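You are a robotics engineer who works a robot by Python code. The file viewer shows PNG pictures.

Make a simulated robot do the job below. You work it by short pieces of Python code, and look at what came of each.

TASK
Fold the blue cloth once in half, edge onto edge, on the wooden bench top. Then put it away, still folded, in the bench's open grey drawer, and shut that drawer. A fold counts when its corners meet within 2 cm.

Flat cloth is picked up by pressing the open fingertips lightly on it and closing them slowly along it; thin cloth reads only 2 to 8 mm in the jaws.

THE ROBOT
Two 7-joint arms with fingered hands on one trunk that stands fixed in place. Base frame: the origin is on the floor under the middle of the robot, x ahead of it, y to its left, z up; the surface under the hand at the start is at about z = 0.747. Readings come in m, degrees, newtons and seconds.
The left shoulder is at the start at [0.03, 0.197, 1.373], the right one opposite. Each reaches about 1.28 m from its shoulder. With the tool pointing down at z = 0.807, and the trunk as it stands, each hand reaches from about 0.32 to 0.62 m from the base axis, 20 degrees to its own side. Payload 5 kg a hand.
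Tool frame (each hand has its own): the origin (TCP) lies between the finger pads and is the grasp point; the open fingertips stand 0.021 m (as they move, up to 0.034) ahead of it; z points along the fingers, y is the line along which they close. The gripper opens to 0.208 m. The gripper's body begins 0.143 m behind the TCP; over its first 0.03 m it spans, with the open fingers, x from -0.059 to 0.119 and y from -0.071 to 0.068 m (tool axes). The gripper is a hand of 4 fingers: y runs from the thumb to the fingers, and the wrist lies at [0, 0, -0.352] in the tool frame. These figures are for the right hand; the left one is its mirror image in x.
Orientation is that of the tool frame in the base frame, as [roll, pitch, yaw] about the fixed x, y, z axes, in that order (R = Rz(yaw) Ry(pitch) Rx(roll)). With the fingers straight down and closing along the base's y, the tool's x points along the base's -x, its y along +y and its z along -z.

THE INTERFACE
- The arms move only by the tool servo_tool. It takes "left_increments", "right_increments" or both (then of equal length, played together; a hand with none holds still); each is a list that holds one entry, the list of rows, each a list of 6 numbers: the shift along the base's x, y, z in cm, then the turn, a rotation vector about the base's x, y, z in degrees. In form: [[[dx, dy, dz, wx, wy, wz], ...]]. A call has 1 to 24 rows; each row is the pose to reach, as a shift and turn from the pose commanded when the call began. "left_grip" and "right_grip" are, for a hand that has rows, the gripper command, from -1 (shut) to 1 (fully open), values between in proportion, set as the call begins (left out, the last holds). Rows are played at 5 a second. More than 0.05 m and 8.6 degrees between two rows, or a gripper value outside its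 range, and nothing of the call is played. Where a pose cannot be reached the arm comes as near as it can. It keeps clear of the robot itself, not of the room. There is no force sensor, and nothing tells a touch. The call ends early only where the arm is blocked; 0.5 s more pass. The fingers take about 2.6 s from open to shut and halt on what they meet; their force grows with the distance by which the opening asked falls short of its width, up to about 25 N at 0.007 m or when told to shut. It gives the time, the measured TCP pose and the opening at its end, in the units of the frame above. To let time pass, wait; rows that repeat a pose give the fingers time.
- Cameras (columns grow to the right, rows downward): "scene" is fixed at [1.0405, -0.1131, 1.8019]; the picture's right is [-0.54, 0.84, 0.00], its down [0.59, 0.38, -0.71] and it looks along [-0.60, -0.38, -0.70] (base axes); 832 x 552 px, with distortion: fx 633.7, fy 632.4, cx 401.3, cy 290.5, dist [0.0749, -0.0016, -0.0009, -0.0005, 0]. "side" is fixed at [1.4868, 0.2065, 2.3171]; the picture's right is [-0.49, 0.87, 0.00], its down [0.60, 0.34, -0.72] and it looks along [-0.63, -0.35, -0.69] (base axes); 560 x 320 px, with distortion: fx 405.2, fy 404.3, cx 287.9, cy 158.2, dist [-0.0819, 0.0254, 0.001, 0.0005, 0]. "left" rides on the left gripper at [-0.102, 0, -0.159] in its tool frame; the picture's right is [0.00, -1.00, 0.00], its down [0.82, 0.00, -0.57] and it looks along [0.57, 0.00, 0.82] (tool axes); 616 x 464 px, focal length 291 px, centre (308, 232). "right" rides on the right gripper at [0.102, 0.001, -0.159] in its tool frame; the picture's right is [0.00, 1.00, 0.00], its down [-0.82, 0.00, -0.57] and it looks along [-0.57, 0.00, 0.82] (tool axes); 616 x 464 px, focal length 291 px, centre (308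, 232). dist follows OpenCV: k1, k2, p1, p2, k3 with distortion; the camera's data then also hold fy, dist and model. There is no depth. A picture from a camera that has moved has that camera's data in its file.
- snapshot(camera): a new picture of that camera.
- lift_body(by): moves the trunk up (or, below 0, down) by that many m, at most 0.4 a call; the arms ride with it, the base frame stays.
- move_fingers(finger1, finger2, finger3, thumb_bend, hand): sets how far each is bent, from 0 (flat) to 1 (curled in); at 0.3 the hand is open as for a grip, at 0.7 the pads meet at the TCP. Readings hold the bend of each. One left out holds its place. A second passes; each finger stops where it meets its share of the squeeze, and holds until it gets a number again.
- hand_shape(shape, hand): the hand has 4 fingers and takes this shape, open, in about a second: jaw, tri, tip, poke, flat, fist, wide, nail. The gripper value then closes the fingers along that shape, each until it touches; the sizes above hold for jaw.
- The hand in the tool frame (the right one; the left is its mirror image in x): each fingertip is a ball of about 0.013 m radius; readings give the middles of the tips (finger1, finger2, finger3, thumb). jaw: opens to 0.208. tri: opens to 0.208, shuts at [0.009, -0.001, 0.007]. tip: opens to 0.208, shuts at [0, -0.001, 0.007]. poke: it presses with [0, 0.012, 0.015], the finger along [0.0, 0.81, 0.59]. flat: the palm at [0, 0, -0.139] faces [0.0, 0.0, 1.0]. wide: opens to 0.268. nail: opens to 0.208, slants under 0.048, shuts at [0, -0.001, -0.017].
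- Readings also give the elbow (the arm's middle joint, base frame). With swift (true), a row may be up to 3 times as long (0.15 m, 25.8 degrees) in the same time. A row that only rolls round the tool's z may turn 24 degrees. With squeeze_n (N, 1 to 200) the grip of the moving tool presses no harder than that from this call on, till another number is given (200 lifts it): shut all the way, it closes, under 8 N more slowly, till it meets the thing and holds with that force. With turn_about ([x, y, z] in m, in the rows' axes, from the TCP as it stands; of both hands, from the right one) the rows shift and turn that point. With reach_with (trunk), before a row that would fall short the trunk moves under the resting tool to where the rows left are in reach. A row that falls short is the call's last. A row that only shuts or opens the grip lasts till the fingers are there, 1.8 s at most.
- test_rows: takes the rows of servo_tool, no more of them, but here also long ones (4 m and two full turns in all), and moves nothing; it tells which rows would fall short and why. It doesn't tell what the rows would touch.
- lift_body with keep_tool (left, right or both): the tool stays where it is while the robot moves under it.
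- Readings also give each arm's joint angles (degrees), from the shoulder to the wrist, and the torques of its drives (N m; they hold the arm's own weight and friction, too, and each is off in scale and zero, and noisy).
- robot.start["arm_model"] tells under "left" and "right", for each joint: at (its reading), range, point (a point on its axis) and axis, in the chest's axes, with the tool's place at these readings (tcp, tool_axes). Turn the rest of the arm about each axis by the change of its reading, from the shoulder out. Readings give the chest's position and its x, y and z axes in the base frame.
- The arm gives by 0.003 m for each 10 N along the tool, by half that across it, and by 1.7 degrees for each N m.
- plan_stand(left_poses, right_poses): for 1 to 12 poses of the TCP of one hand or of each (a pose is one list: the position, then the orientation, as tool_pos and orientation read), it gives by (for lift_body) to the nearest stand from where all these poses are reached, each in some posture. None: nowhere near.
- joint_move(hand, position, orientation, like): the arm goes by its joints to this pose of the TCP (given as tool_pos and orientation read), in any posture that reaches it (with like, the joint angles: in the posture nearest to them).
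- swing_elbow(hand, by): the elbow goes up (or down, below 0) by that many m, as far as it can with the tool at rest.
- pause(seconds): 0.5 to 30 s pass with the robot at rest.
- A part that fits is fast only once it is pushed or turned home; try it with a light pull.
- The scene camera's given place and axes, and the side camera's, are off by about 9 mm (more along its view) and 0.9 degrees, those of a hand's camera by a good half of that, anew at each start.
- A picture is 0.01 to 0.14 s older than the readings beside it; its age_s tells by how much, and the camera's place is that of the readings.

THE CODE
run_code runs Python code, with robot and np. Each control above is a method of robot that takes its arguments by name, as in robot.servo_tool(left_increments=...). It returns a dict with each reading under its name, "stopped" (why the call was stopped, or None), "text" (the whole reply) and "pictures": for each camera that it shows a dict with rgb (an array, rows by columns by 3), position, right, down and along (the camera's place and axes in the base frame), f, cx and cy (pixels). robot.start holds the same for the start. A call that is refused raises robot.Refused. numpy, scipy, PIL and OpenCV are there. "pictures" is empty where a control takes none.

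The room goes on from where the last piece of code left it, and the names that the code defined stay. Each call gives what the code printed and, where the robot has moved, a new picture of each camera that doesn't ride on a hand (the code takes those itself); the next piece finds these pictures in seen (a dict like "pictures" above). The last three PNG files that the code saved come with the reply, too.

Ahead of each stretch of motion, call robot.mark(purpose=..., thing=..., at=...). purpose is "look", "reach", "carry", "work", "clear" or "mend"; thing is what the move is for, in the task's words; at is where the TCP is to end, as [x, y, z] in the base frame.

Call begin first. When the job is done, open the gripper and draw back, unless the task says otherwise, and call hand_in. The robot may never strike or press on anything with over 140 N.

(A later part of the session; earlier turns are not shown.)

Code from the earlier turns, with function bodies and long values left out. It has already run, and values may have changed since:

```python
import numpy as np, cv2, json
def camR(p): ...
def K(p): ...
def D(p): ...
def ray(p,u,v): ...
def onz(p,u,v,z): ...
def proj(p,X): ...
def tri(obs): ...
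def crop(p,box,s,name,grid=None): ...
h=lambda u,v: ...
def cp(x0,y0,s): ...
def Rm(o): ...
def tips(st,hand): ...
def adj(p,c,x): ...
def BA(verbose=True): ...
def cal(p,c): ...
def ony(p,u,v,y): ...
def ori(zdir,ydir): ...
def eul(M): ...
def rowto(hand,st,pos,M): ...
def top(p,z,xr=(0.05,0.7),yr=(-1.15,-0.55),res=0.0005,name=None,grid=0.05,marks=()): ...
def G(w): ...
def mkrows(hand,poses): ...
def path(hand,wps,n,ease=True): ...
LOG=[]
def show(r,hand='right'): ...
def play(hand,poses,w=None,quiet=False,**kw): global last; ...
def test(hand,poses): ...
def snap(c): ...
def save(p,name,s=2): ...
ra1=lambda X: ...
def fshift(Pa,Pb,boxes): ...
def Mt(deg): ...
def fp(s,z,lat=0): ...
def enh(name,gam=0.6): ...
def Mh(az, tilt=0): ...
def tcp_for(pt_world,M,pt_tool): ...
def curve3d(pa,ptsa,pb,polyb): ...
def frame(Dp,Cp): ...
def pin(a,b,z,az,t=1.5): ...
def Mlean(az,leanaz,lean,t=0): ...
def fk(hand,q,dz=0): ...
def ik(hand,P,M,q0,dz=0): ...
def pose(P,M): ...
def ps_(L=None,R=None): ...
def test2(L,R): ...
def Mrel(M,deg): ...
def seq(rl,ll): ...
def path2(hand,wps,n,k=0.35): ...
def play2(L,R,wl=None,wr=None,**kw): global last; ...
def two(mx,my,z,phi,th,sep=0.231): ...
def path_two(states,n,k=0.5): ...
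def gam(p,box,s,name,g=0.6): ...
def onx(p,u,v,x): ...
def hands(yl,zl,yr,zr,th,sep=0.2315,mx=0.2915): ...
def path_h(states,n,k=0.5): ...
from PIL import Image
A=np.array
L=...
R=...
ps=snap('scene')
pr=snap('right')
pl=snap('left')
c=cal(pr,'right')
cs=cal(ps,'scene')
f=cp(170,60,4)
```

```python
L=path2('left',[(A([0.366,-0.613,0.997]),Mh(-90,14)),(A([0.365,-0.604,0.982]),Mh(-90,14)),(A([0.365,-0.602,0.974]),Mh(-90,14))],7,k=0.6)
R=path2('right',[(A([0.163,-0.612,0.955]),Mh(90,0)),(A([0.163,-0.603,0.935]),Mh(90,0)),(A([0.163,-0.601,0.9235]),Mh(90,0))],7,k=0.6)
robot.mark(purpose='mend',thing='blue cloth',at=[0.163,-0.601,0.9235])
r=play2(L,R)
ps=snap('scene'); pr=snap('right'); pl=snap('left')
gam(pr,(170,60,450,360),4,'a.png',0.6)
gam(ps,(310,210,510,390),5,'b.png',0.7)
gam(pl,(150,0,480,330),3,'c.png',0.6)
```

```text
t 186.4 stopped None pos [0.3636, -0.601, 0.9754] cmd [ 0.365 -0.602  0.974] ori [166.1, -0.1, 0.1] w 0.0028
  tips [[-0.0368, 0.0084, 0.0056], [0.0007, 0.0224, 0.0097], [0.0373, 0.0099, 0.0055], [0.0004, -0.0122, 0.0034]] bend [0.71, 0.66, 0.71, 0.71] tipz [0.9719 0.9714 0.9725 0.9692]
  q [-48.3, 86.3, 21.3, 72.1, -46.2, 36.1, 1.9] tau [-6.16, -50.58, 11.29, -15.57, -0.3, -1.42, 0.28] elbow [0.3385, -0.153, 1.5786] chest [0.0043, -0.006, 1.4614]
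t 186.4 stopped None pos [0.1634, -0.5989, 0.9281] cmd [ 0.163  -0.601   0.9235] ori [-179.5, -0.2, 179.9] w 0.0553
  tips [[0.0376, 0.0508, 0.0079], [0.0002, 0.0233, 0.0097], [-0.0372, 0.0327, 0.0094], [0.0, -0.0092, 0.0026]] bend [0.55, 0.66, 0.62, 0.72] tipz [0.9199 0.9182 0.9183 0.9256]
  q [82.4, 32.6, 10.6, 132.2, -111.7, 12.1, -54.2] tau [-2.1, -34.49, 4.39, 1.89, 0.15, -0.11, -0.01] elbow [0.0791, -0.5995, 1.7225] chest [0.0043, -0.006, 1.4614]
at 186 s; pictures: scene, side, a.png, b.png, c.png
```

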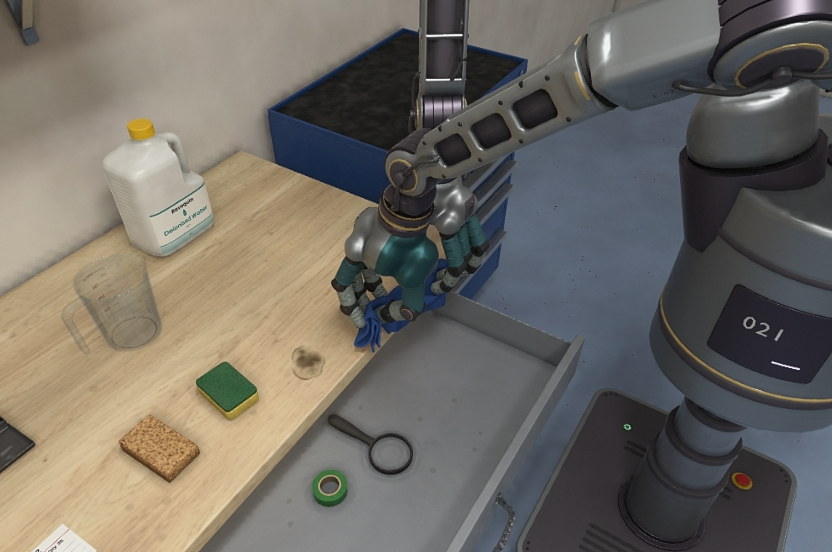

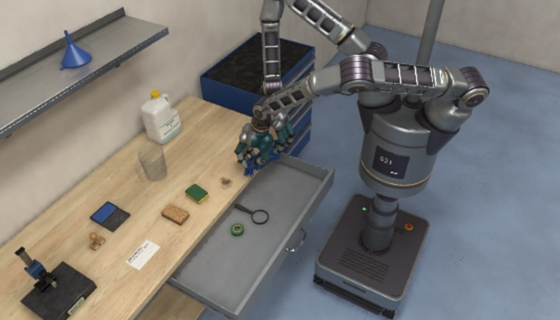

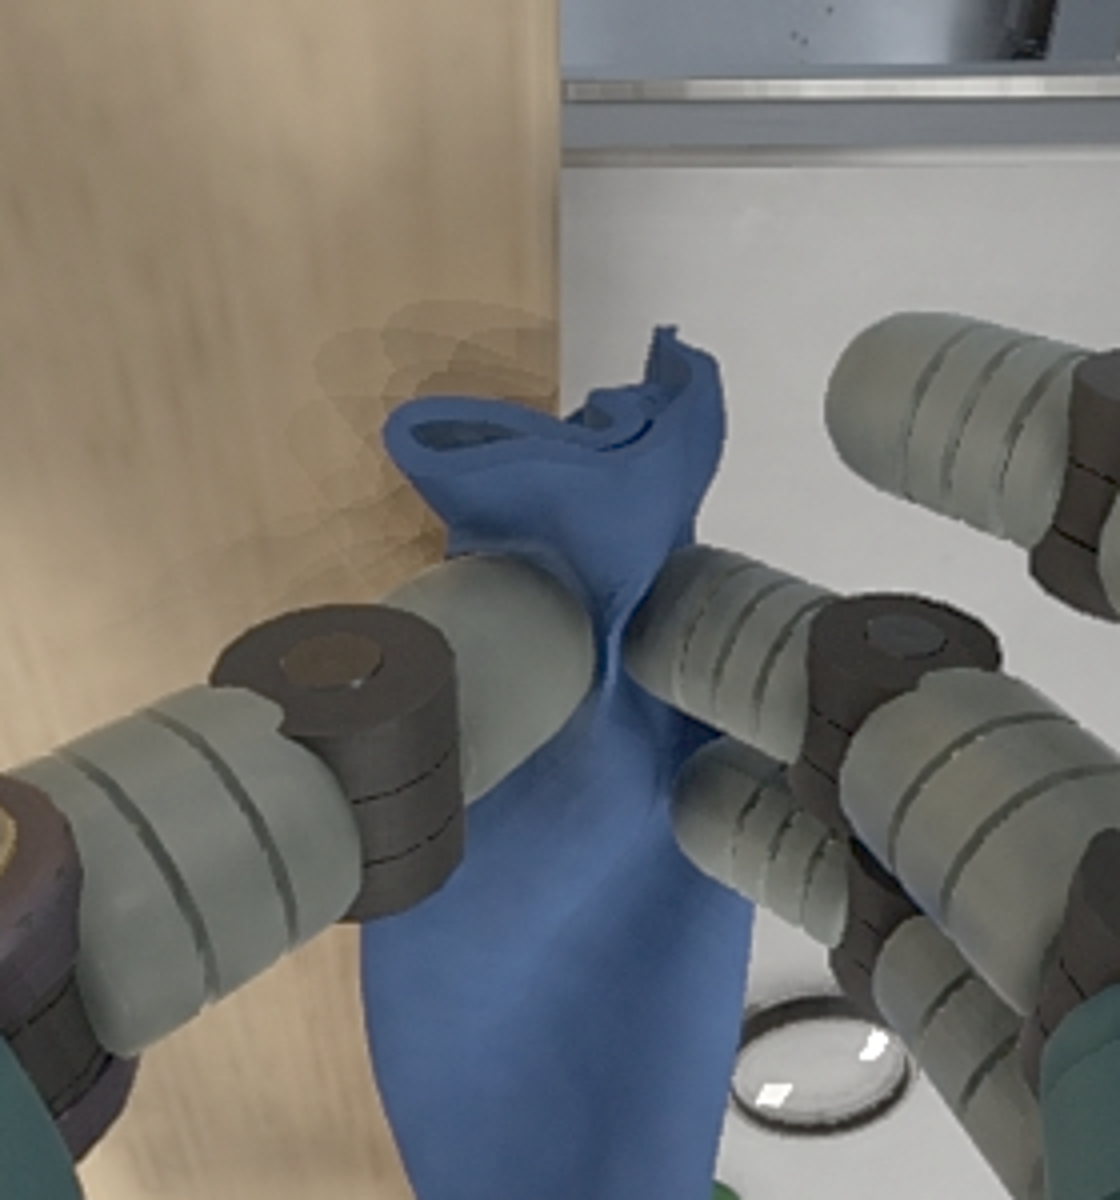

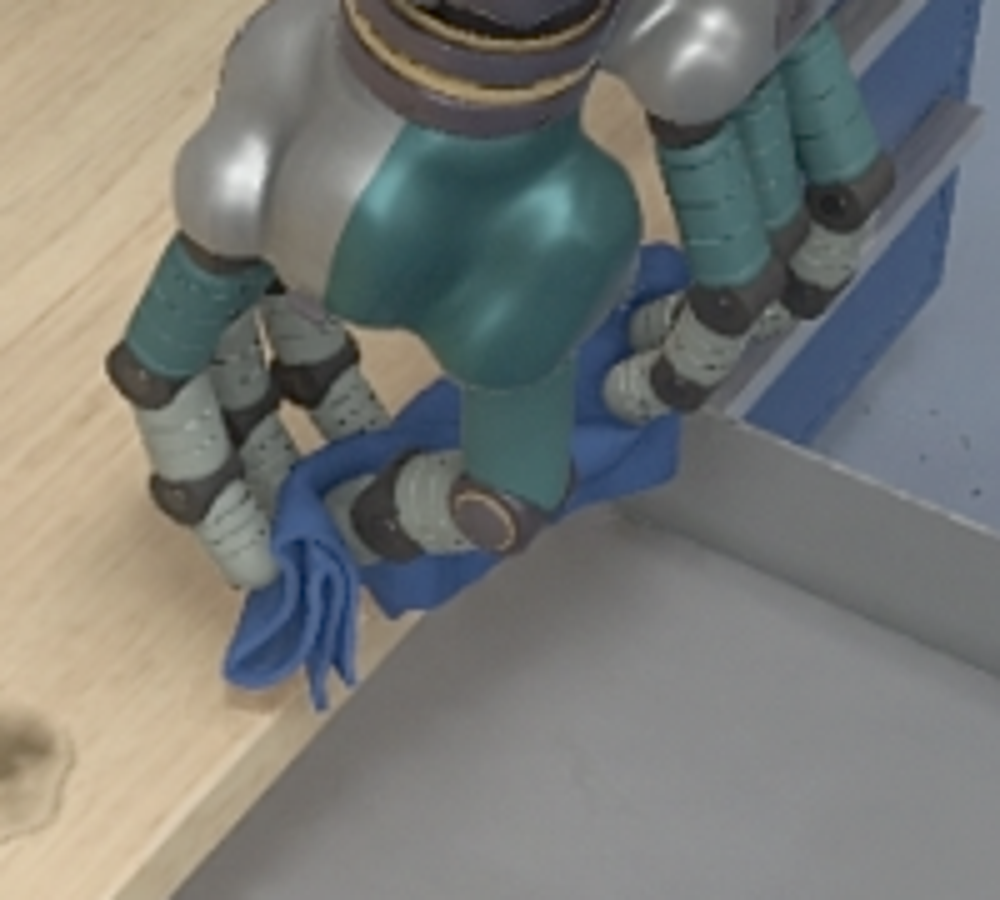

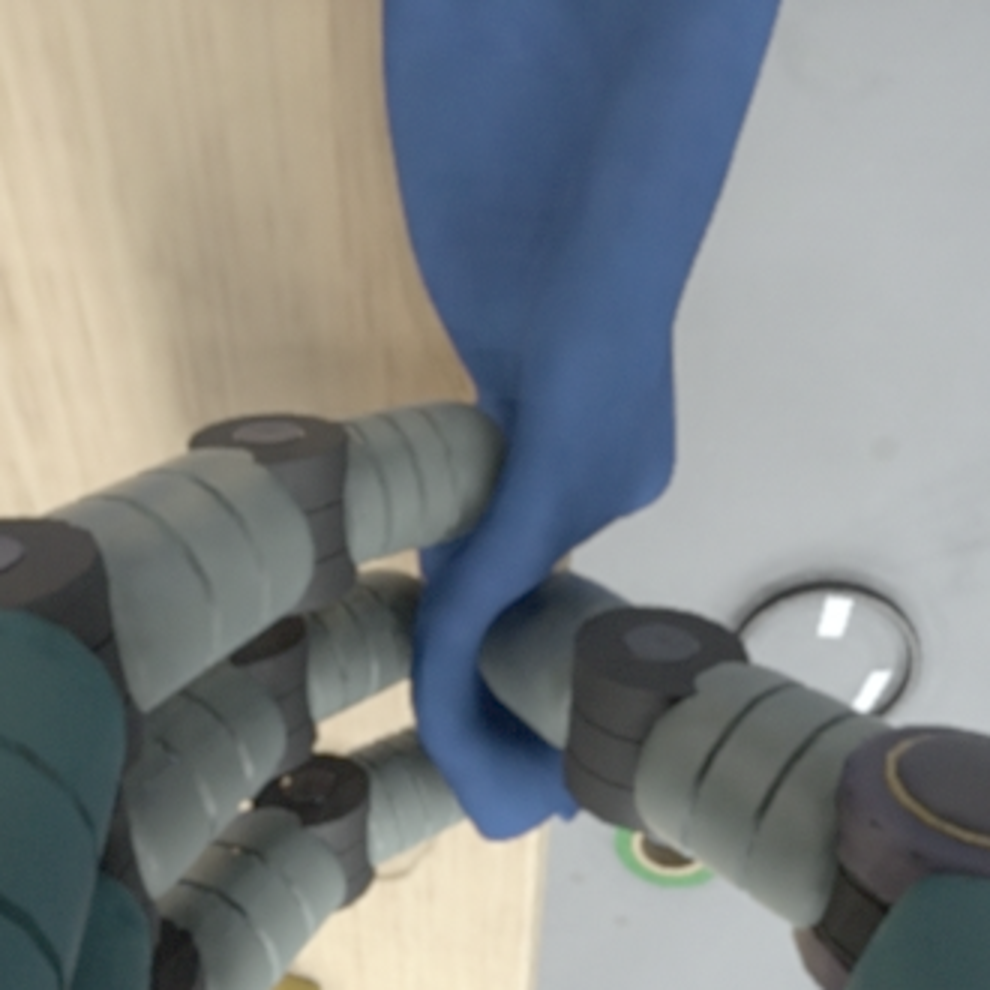

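```python
robot.mark(purpose='mend',thing='blue cloth',at=[0.163,-0.601,0.9235])
r=robot.move_fingers(finger1=0.47,finger2=0.47,finger3=0.47,hand='right'); last=r
show(r,'right')
import time; time.sleep(2.0)
ps=snap('scene'); pr=snap('right'); pl=snap('left')
gam(pr,(170,60,450,360),4,'a.png',0.6)
gam(ps,(310,210,510,390),5,'b.png',0.7)
gam(pl,(150,0,480,330),3,'c.png',0.6)
```

```text
t 187.7 stopped None pos [0.1631, -0.5985, 0.9253] cmd [ 0.163  -0.601   0.9235] ori [-179.8, -0.1, 180.0] w 0.0671
  tips [[0.0378, 0.0715, 0.0079], [0.0001, 0.046, 0.0108], [-0.0364, 0.0588, 0.0101], [-0.0007, -0.0013, -0.0014]] bend [0.47, 0.57, 0.52, 0.76] tipz [0.9172 0.9143 0.9149 0.9267]
  q [82.6, 32.9, 10.7, 132.1, -111.8, 12.0, -54.2] tau [-2.14, -37.08, 4.41, 0.89, 0.09, 0.03, 0.04] elbow [0.0763, -0.6034, 1.7176] chest [0.004, -0.0053, 1.4604]
at 188 s; pictures: scene, side, a.png, b.png, c.png
```

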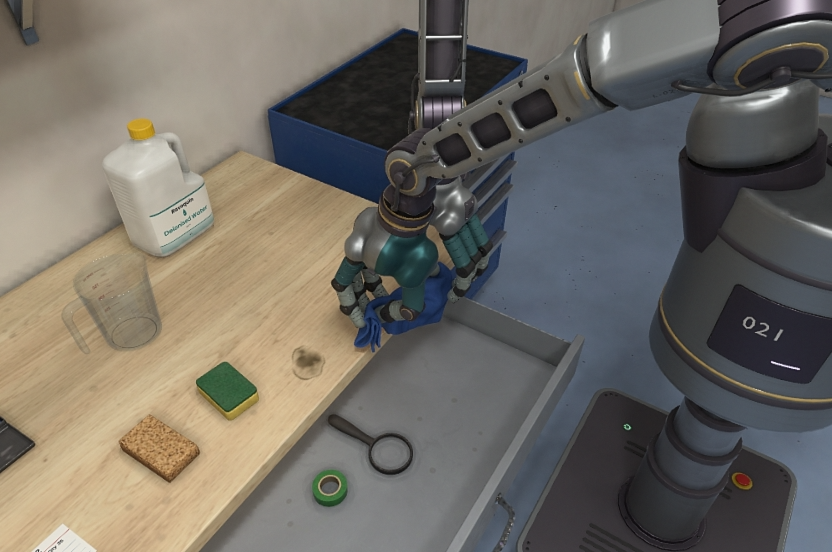

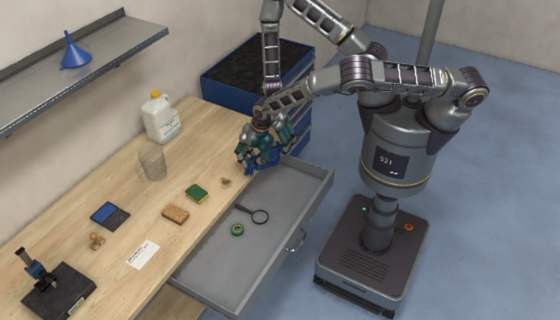

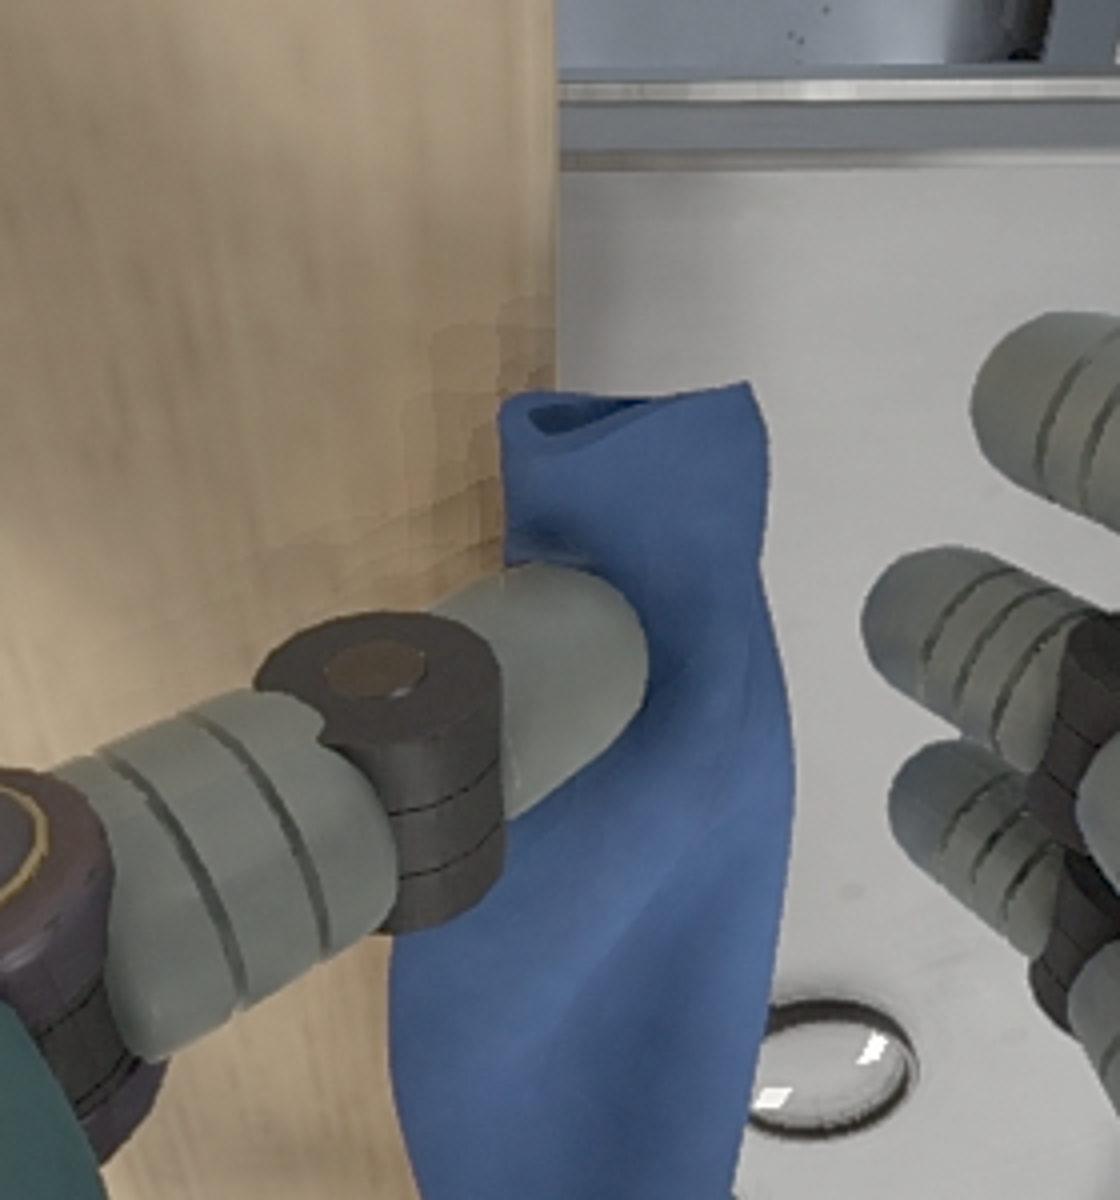

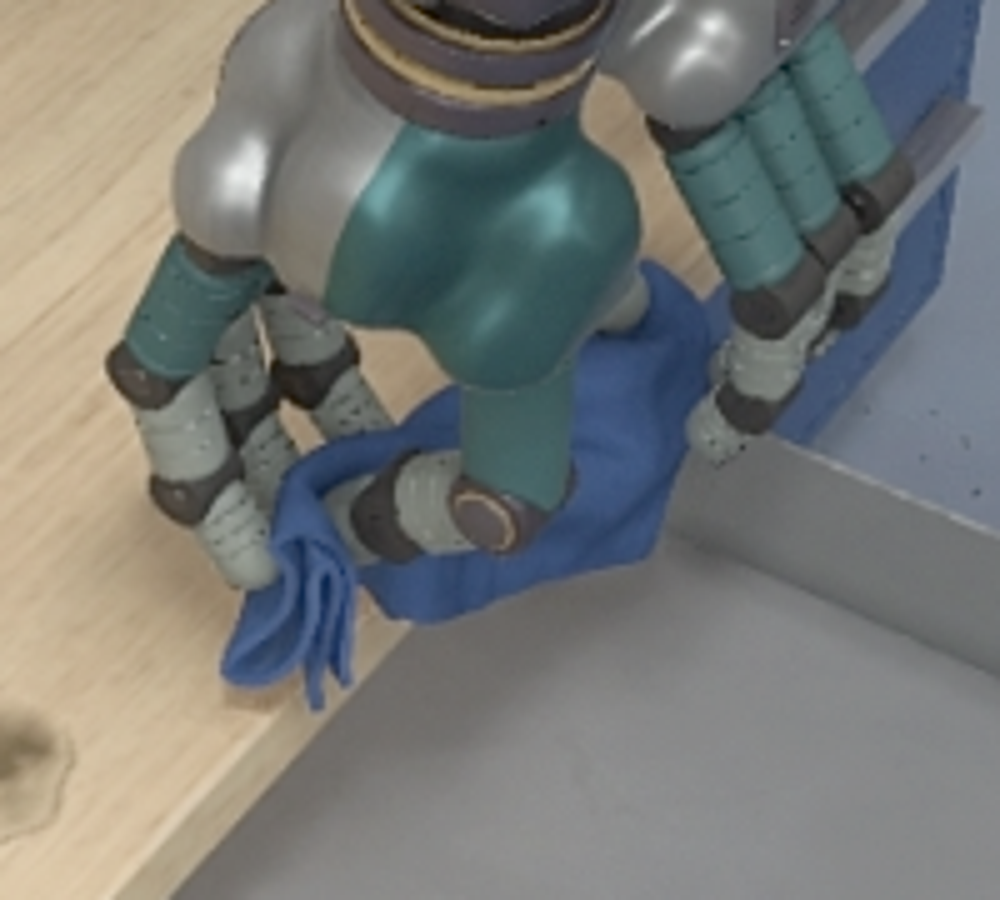

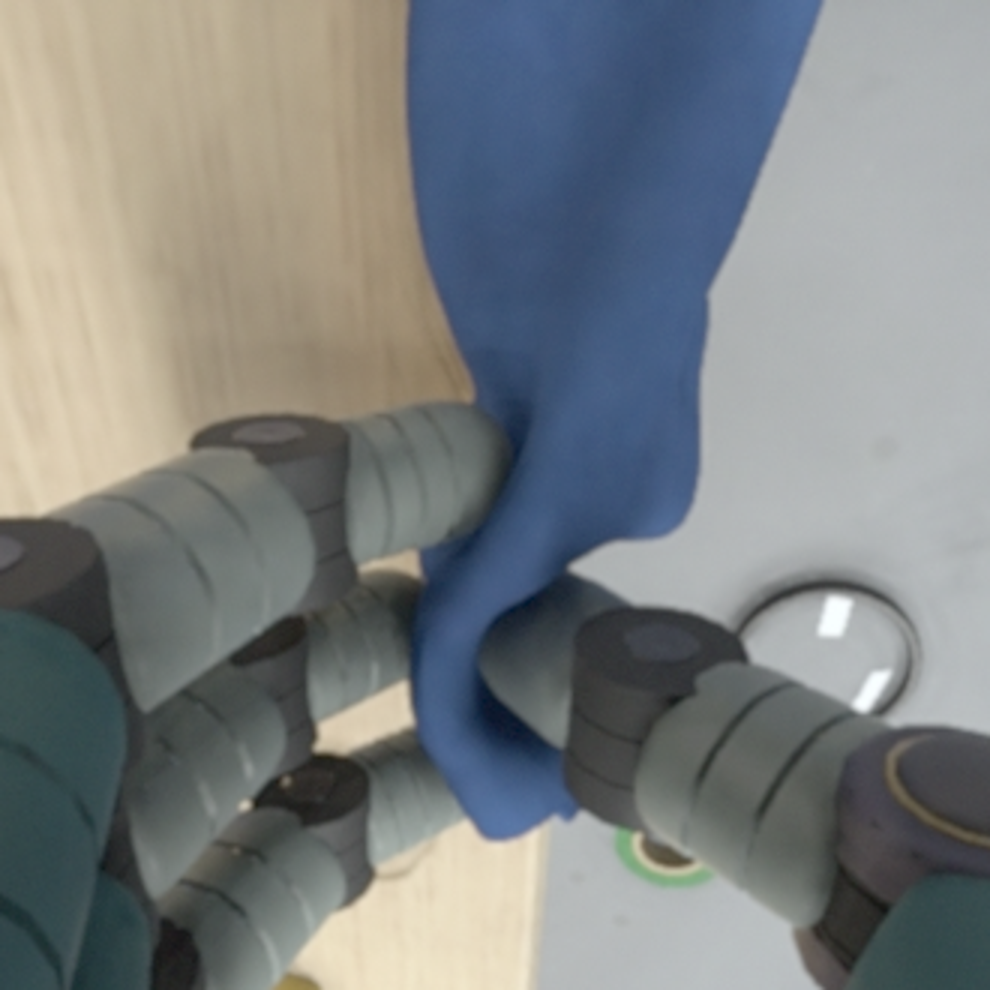

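```python
rs=robot.snapshot(camera='right'); print(rs['text'][:1500]); pr=rs['pictures']['right']
ps=snap('scene'); pd_=snap('side')
gam(pr,(270,130,390,230),9,'a.png',0.5)
gam(ps,(370,245,480,345),10,'b.png',0.55)
gam(pd_,(230,130,300,190),14,'c.png',0.6)
```

```text
taken
at 188 s; pictures: a.png, b.png, c.png
```

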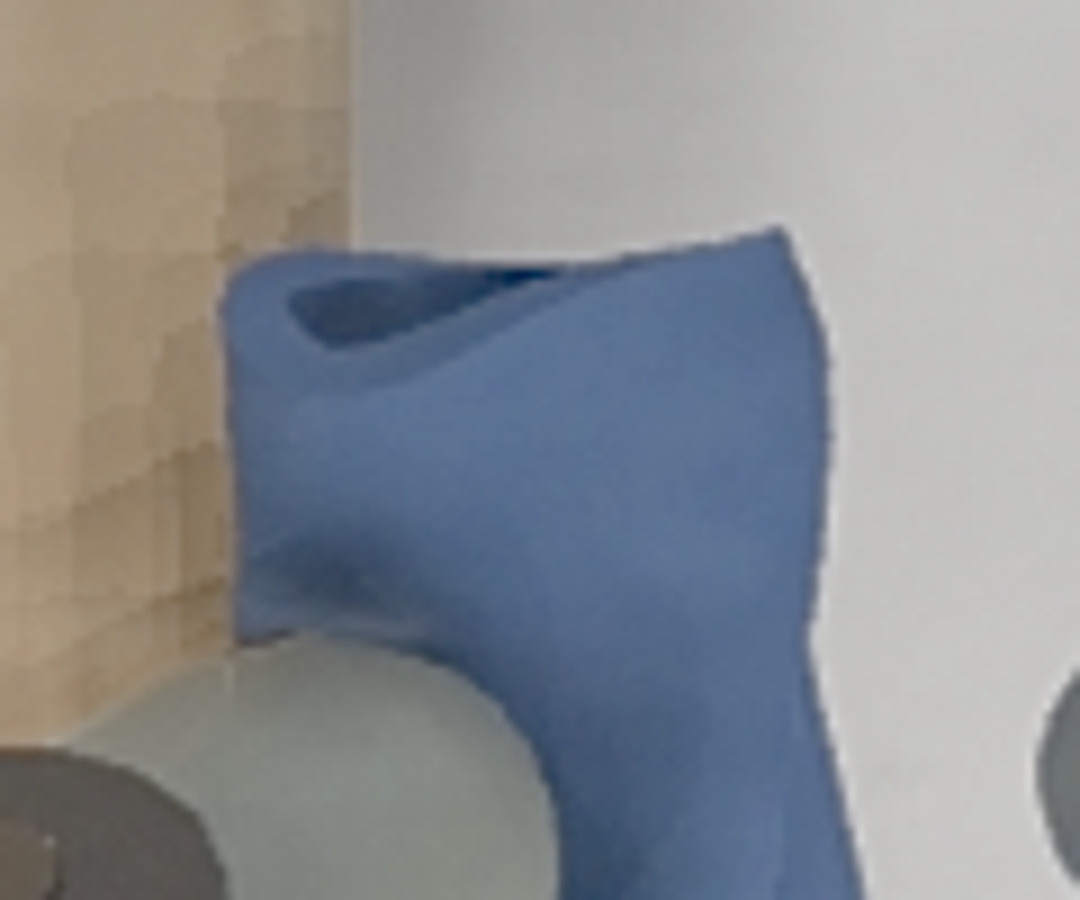

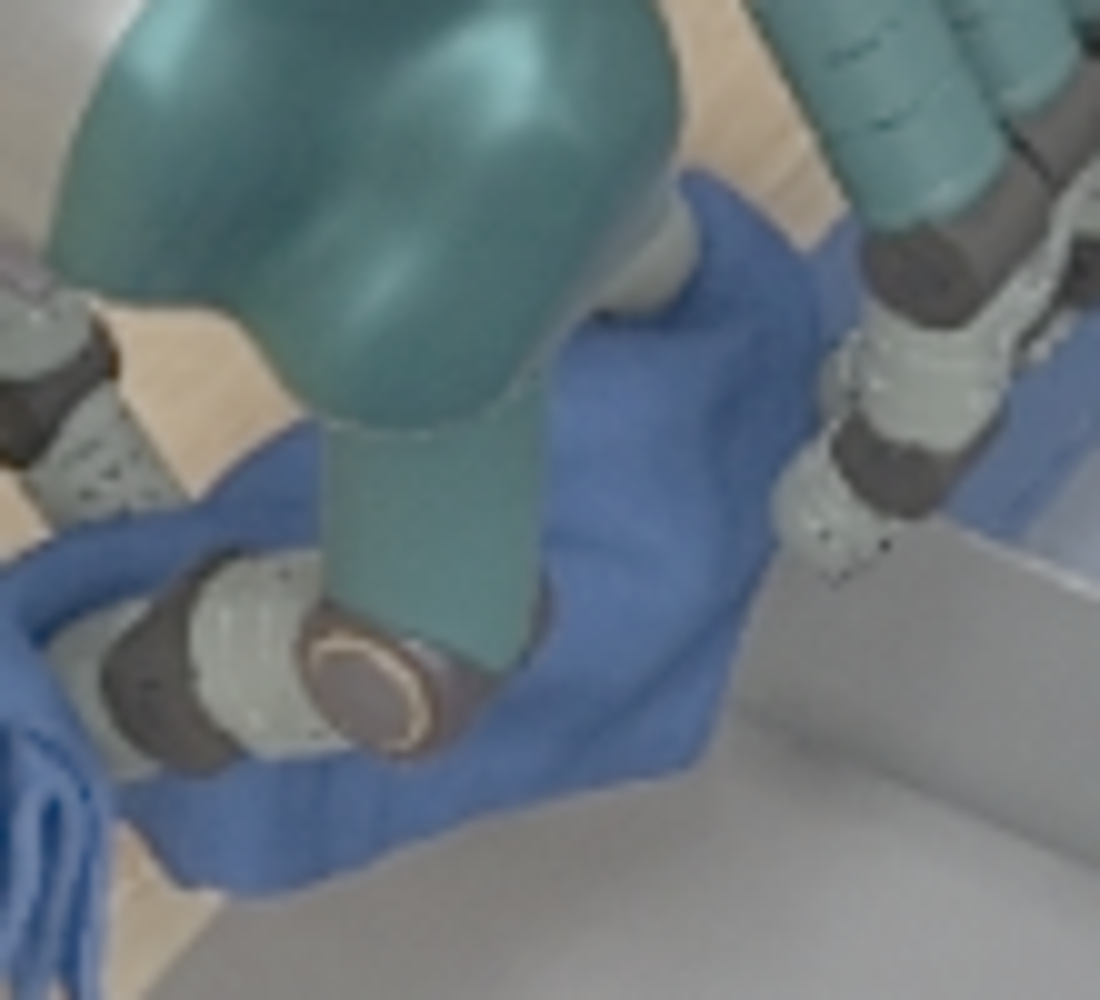

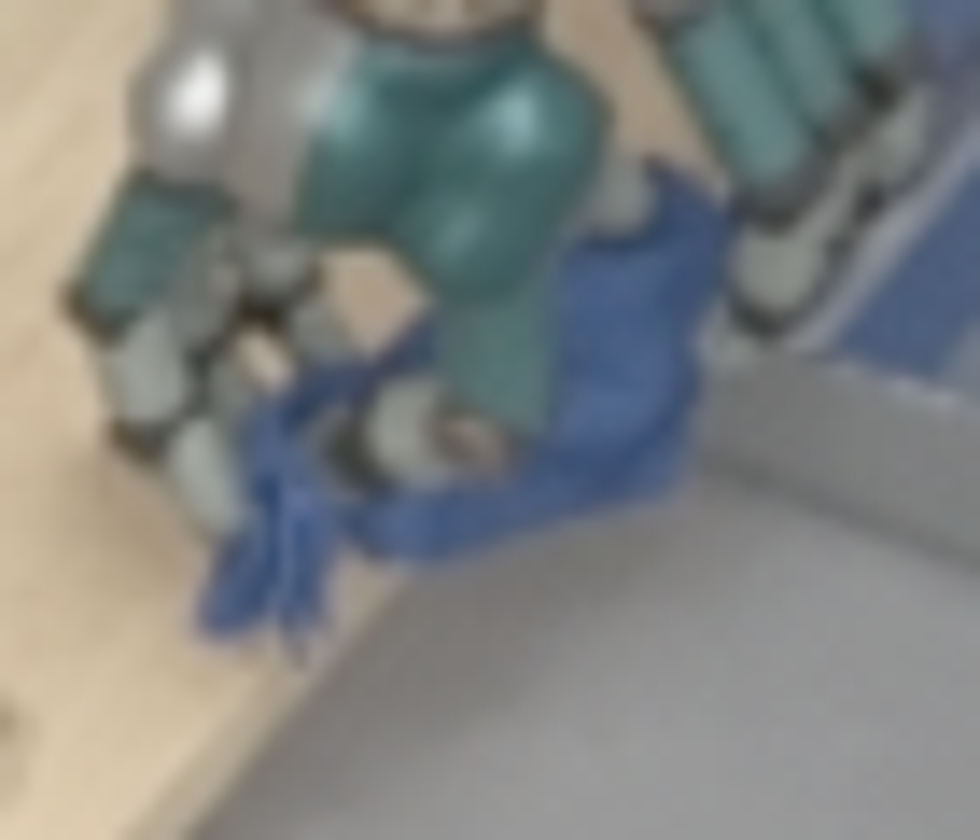

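```python
c=cal(pr,'right'); cs=cal(ps,'scene')
fr=cp(270,130,9); fs=cp(370,245,10)
print(tri([(c,*fr(780,230)),(cs,*fs(695,765))]))
print(tri([(c,*fr(225,290)),(cs,*fs(690,175))]))
for y in (-0.6,-0.59,-0.58,-0.57,-0.56):
    print(y,ony(cs,*fs(695,765),y),ony(cs,*fs(750,600),y),ony(cs,*fs(820,290),y),ony(cs,*fs(260,895),y),ony(cs,*fs(480,820),y))
a=ps['rgb'].astype(float)[290:340,400:460]
g=a[...,2]; g=np.clip((g-60)/(150-60),0,1)*255
Image.fromarray(g.astype('uint8')).resize((1080,900),Image.BICUBIC).save('a.png')
```

```text
(array([ 0.1704, -0.5635,  0.7982]), [0.0093, 0.0093])
(array([ 0.1262, -0.6075,  0.9183]), [0.0003, 0.0003])
-0.6 [ 0.1215 -0.6     0.7363] [ 0.0993 -0.6     0.7721] [ 0.0752 -0.6     0.8506] [ 0.3052 -0.6     0.8583] [ 0.2189 -0.6     0.8039]
-0.59 [ 0.1403 -0.59    0.7583] [ 0.1185 -0.59    0.7934] [ 0.095  -0.59    0.8703] [ 0.3202 -0.59    0.8778] [ 0.2357 -0.59    0.8245]
-0.58 [ 0.1591 -0.58    0.7804] [ 0.1378 -0.58    0.8147] [ 0.1147 -0.58    0.8899] [ 0.3352 -0.58    0.8973] [ 0.2525 -0.58    0.8451]
-0.57 [ 0.1779 -0.57    0.8024] [ 0.157 -0.57   0.836] [ 0.1345 -0.57    0.9096] [ 0.3502 -0.57    0.9167] [ 0.2693 -0.57    0.8658]
-0.56 [ 0.1967 -0.56    0.8244] [ 0.1763 -0.56    0.8572] [ 0.1542 -0.56    0.9292] [ 0.3652 -0.56    0.9362] [ 0.2861 -0.56    0.8864]
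at 188 s; pictures: a.png
```

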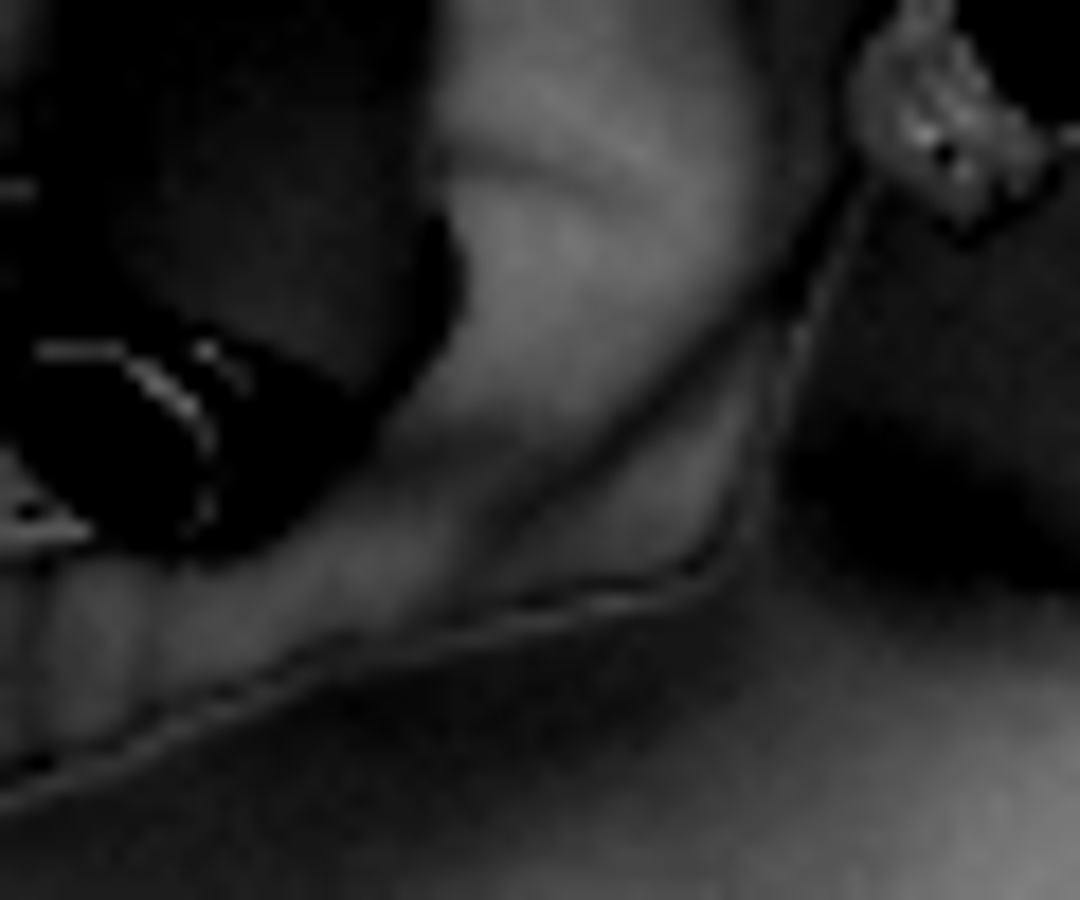

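```python
for i,r_ in enumerate(LOG):
    for hd in ('right','left'):
        try:
            tz=tips(r_,hd)
        except Exception as e: continue
        z=tz[:,2].min(); y=tz[:,1].mean()
        if (y<-0.6 and z<0.93) or (z<0.775):
            print(i,r_['t'],hd,np.round(r_[hd+'_tool_pos'],4),'tipz',np.round(tz[:,2],4),'w',r_[hd+'_width'],'chest z',r_['chest position'][2])
```

```text
1 5.5 right [ 0.3256 -0.9475  0.9268] tipz [0.9187 0.9195 0.9185 0.9203] w 0.0472 chest z 1.3723
2 5.8 right [ 0.3257 -0.9479  0.9264] tipz [0.9185 0.9192 0.9188 0.9198] w 0.0476 chest z 1.3723
3 6.5 right [ 0.3263 -0.9473  0.9258] tipz [0.9177 0.9176 0.9178 0.9199] w 0.0341 chest z 1.3707
4 9.0 right [ 0.3264 -0.9489  0.9252] tipz [0.9217 0.9171 0.9207 0.9202] w 0.0 chest z 1.3707
7 30.0 right [ 0.3159 -0.7432  0.9393] tipz [0.9361 0.9249 0.9347 0.9391] w 0.0 chest z 1.3707
10 37.7 right [ 0.3664 -0.8416  0.9332] tipz [0.9851 0.9328 0.9872 0.9196] w 0.0533 chest z 1.3726
11 39.6 right [ 0.3778 -0.8755  0.9276] tipz [0.9517 0.9212 0.9527 0.9197] w 0.0559 chest z 1.3705
12 41.4 right [ 0.3772 -0.8766  0.9262] tipz [0.9233 0.922  0.9235 0.9221] w 0.0185 chest z 1.3708
19 62.8 right [ 0.3033 -0.8807  0.9277] tipz [0.9579 0.9216 0.9591 0.9195] w 0.0331 chest z 1.3702
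20 63.9 right [ 0.3037 -0.8803  0.9277] tipz [0.9579 0.9212 0.9591 0.9206] w 0.0134 chest z 1.3701
25 81.0 right [ 0.3866 -0.7753  0.9333] tipz [0.9523 0.9262 0.9558 0.9262] w 0.0607 chest z 1.3708
26 82.2 right [ 0.3965 -0.7615  0.9349] tipz [0.9551 0.9281 0.9585 0.9278] w 0.0594 chest z 1.3708
28 85.3 right [ 0.3846 -0.7776  0.9332] tipz [0.9353 0.9286 0.9314 0.9284] w 0.0103 chest z 1.3708
36 110.3 right [ 0.23   -0.7736  0.9289] tipz [0.9212 0.9215 0.9223 0.9216] w 0.0496 chest z 1.3723
37 111.8 right [ 0.2066 -0.758   0.9288] tipz [0.9202 0.9203 0.9217 0.9216] w 0.0481 chest z 1.3722
38 114.5 right [ 0.1324 -0.7024  0.9288] tipz [0.9219 0.9216 0.9215 0.9218] w 0.0489 chest z 1.3722
39 120.5 right [ 0.1301 -0.7025  0.9289] tipz [0.9215 0.9216 0.9207 0.9227] w 0.044 chest z 1.3714
40 122.0 right [ 0.13   -0.7022  0.929 ] tipz [0.9216 0.9223 0.9216 0.9232] w 0.0443 chest z 1.3714
40 122.0 left [ 0.3595 -0.662   0.93  ] tipz [0.9227 0.9233 0.923  0.9231] w 0.0502 chest z 1.3714
41 122.7 right [ 0.13   -0.7023  0.9289] tipz [0.9215 0.9222 0.9215 0.9231] w 0.0443 chest z 1.3714
41 122.7 left [ 0.3594 -0.6621  0.9299] tipz [0.9218 0.923  0.9227 0.9234] w 0.0491 chest z 1.3714
42 124.6 right [ 0.1295 -0.7026  0.9281] tipz [0.9226 0.9219 0.9229 0.9252] w 0.0152 chest z 1.3714
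42 124.6 left [ 0.3594 -0.6628  0.9299] tipz [0.9219 0.9204 0.9212 0.922 ] w 0.001 chest z 1.3714
50 146.1 left [ 0.4059 -0.4568  0.7866] tipz [0.78   0.7741 0.7811 0.785 ] w 0.0 chest z 1.4595
54 153.7 right [ 0.1763 -0.4197  0.7837] tipz [0.7792 0.7748 0.7784 0.7786] w 0.0006 chest z 1.4604
54 153.7 left [ 0.405  -0.4147  0.7832] tipz [0.7771 0.7737 0.7774 0.7787] w 0.0 chest z 1.4604
55 154.9 right [ 0.1768 -0.4168  0.7767] tipz [0.7719 0.767  0.7712 0.7734] w 0.001 chest z 1.4601
55 154.9 left [ 0.4063 -0.414   0.7763] tipz [0.7705 0.7675 0.7704 0.7702] w 0.0 chest z 1.4601
56 157.0 right [ 0.176  -0.4173  0.7766] tipz [0.7692 0.7689 0.7688 0.7706] w 0.0462 chest z 1.4599
56 157.0 left [ 0.4079 -0.4137  0.7751] tipz [0.7685 0.7679 0.7693 0.7702] w 0.0356 chest z 1.4599
59 164.8 right [ 0.1779 -0.4763  0.7757] tipz [0.7698 0.7687 0.7701 0.7679] w 0.0401 chest z 1.4617
59 164.8 left [ 0.3872 -0.4632  0.775 ] tipz [0.7682 0.7676 0.7684 0.7691] w 0.0445 chest z 1.4617
61 169.0 left [ 0.386  -0.4413  0.775 ] tipz [0.7668 0.7671 0.767  0.77  ] w 0.0209 chest z 1.4601
62 171.0 left [ 0.385  -0.442   0.7745] tipz [0.7676 0.7679 0.768  0.7698] w 0.0507 chest z 1.4601
at 188 s; pictures: none, as the robot has not moved
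```

```python
L=path2('left',[(A([0.365,-0.605,0.974]),Mh(-90,14)),(A([0.365,-0.622,0.975]),Mh(-90,15))],8,k=0.5)
R=path2('right',[(A([0.163,-0.605,0.9195]),Mh(90,0.5)),(A([0.163,-0.618,0.9183]),Mh(90,6)),(A([0.163,-0.645,0.918]),Mh(90,14))],8,k=0.5)
test2(L,R)
robot.mark(purpose='mend',thing='blue cloth',at=[0.163,-0.645,0.918])
r=play2(L,R)
ps=snap('scene'); pr=snap('right'); pl=snap('left')
gam(pr,(200,80,450,330),4,'a.png',0.6)
gam(ps,(300,200,500,380),5,'b.png',0.7)
gam(pl,(150,0,480,330),3,'c.png',0.6)
```

```text
every row is in reach
left fingertips at the last pose, as now bent (base frame): [[0.326, -0.632, 0.972], [0.363, -0.645, 0.972], [0.4, -0.633, 0.972], [0.363, -0.611, 0.969]]
right fingertips at the last pose, as now bent (base frame): [[0.126, -0.571, 0.929], [0.163, -0.579, 0.925], [0.2, -0.571, 0.929], [0.163, -0.644, 0.921]]
t 190.7 stopped None pos [0.3632, -0.6215, 0.976] cmd [ 0.365 -0.622  0.975] ori [165.2, 0.0, -0.1] w 0.0028
  tips [[-0.0368, 0.0084, 0.0056], [0.0007, 0.0224, 0.0097], [0.0373, 0.0099, 0.0055], [0.0004, -0.0122, 0.0034]] bend [0.71, 0.66, 0.71, 0.71] tipz [0.9727 0.9723 0.9732 0.9696]
  q [-48.8, 87.7, 22.1, 69.0, -45.7, 36.9, 0.9] tau [-6.65, -51.1, 11.3, -15.5, -0.31, -1.58, 0.49] elbow [0.3359, -0.1612, 1.5694] chest [0.0037, -0.0075, 1.46]
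t 190.7 stopped None pos [0.162, -0.6417, 0.9197] cmd [ 0.163 -0.645  0.918] ori [165.6, -0.2, -179.9] w 0.0671
  tips [[0.0378, 0.0715, 0.0079], [-0.0006, 0.0724, 0.0087], [-0.037, 0.0717, 0.0076], [-0.0003, -0.0015, -0.0008]] bend [0.47, 0.47, 0.47, 0.76] tipz [0.93   0.9293 0.93   0.9201]
  q [102.5, 41.4, 32.4, 113.6, -45.5, 31.7, -128.5] tau [-0.97, -43.91, 10.01, -2.3, 0.67, 1.15, 0.06] elbow [-0.0221, -0.6347, 1.6618] chest [0.0037, -0.0075, 1.46]
at 191 s; pictures: scene, side, a.png, b.png, c.png
```

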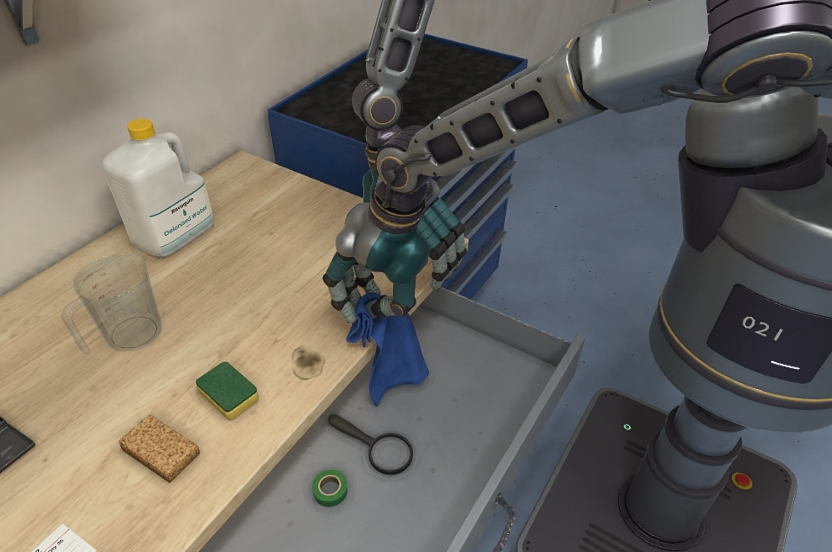

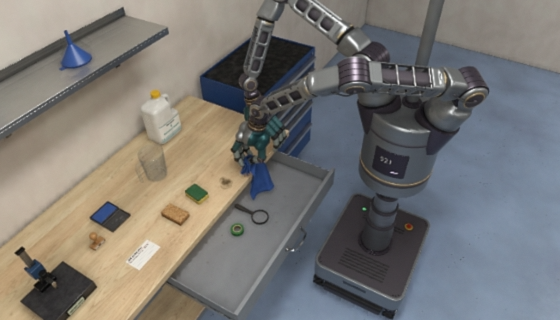

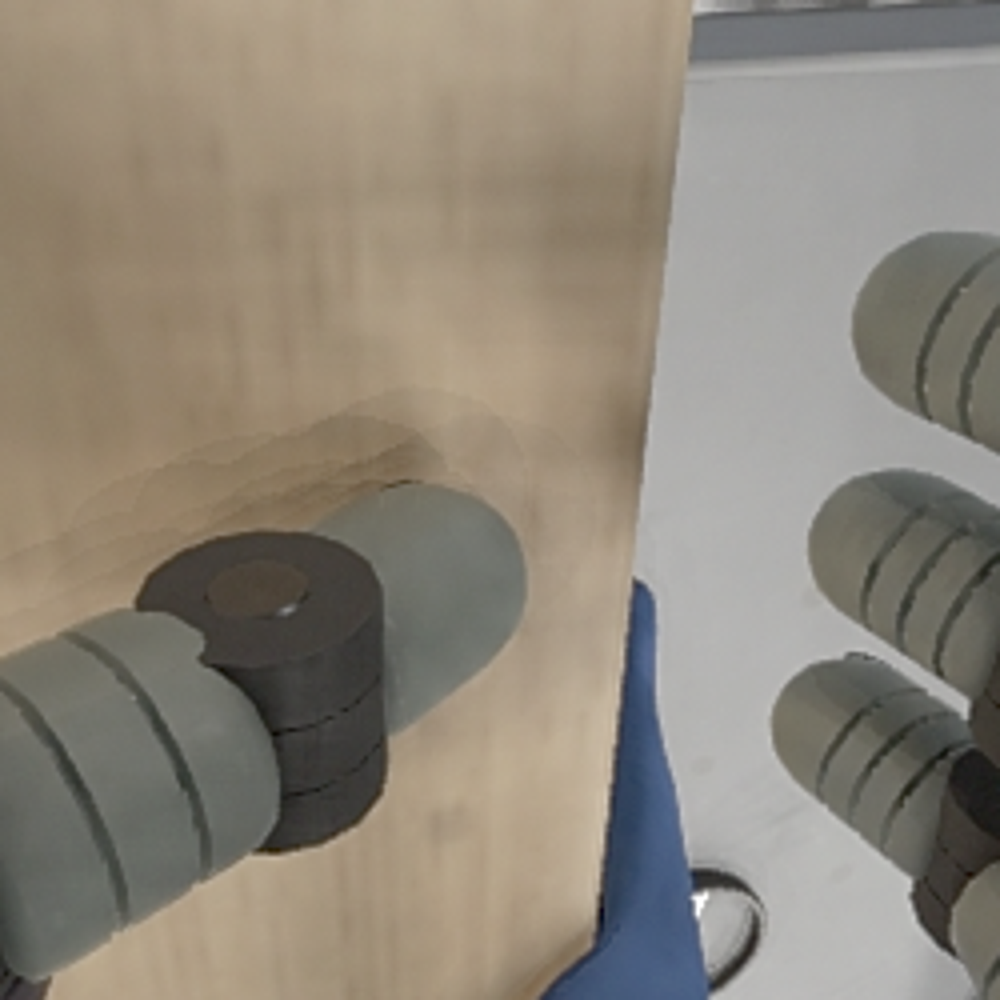

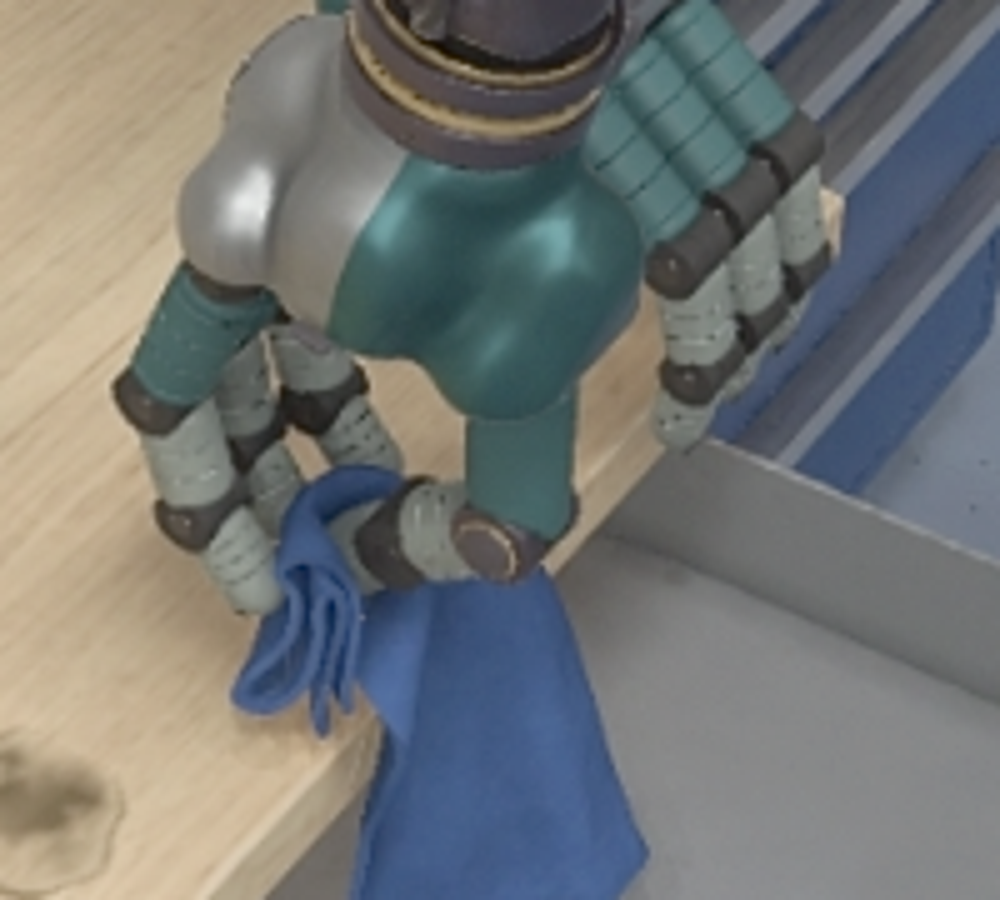

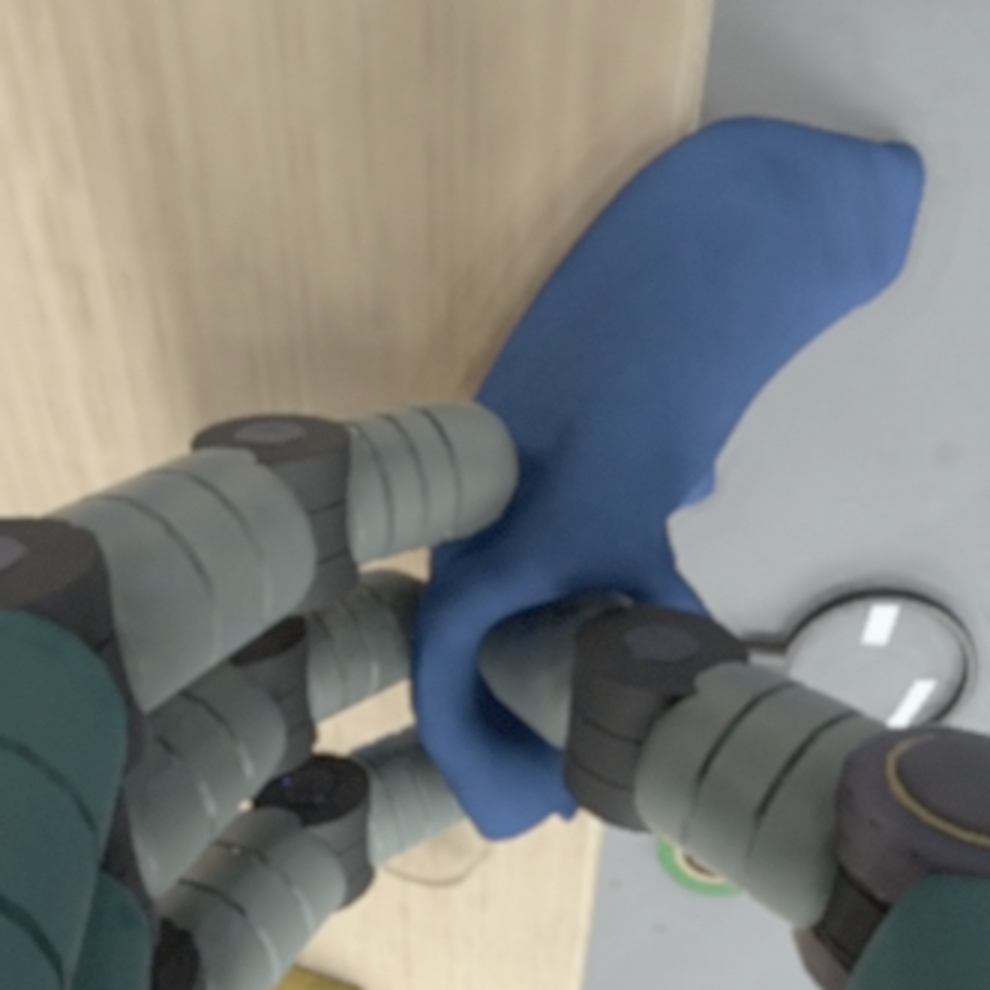

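```python
ps=snap('scene'); pr=snap('right'); pl=snap('left'); pd_=snap('side')
gam(ps,(330,280,460,420),8,'a.png',0.55)
gam(pr,(220,180,440,420),5,'b.png',0.6)
gam(pd_,(225,140,295,210),14,'c.png',0.6)
```

```text
at 192 s; pictures: a.png, b.png, c.png
```

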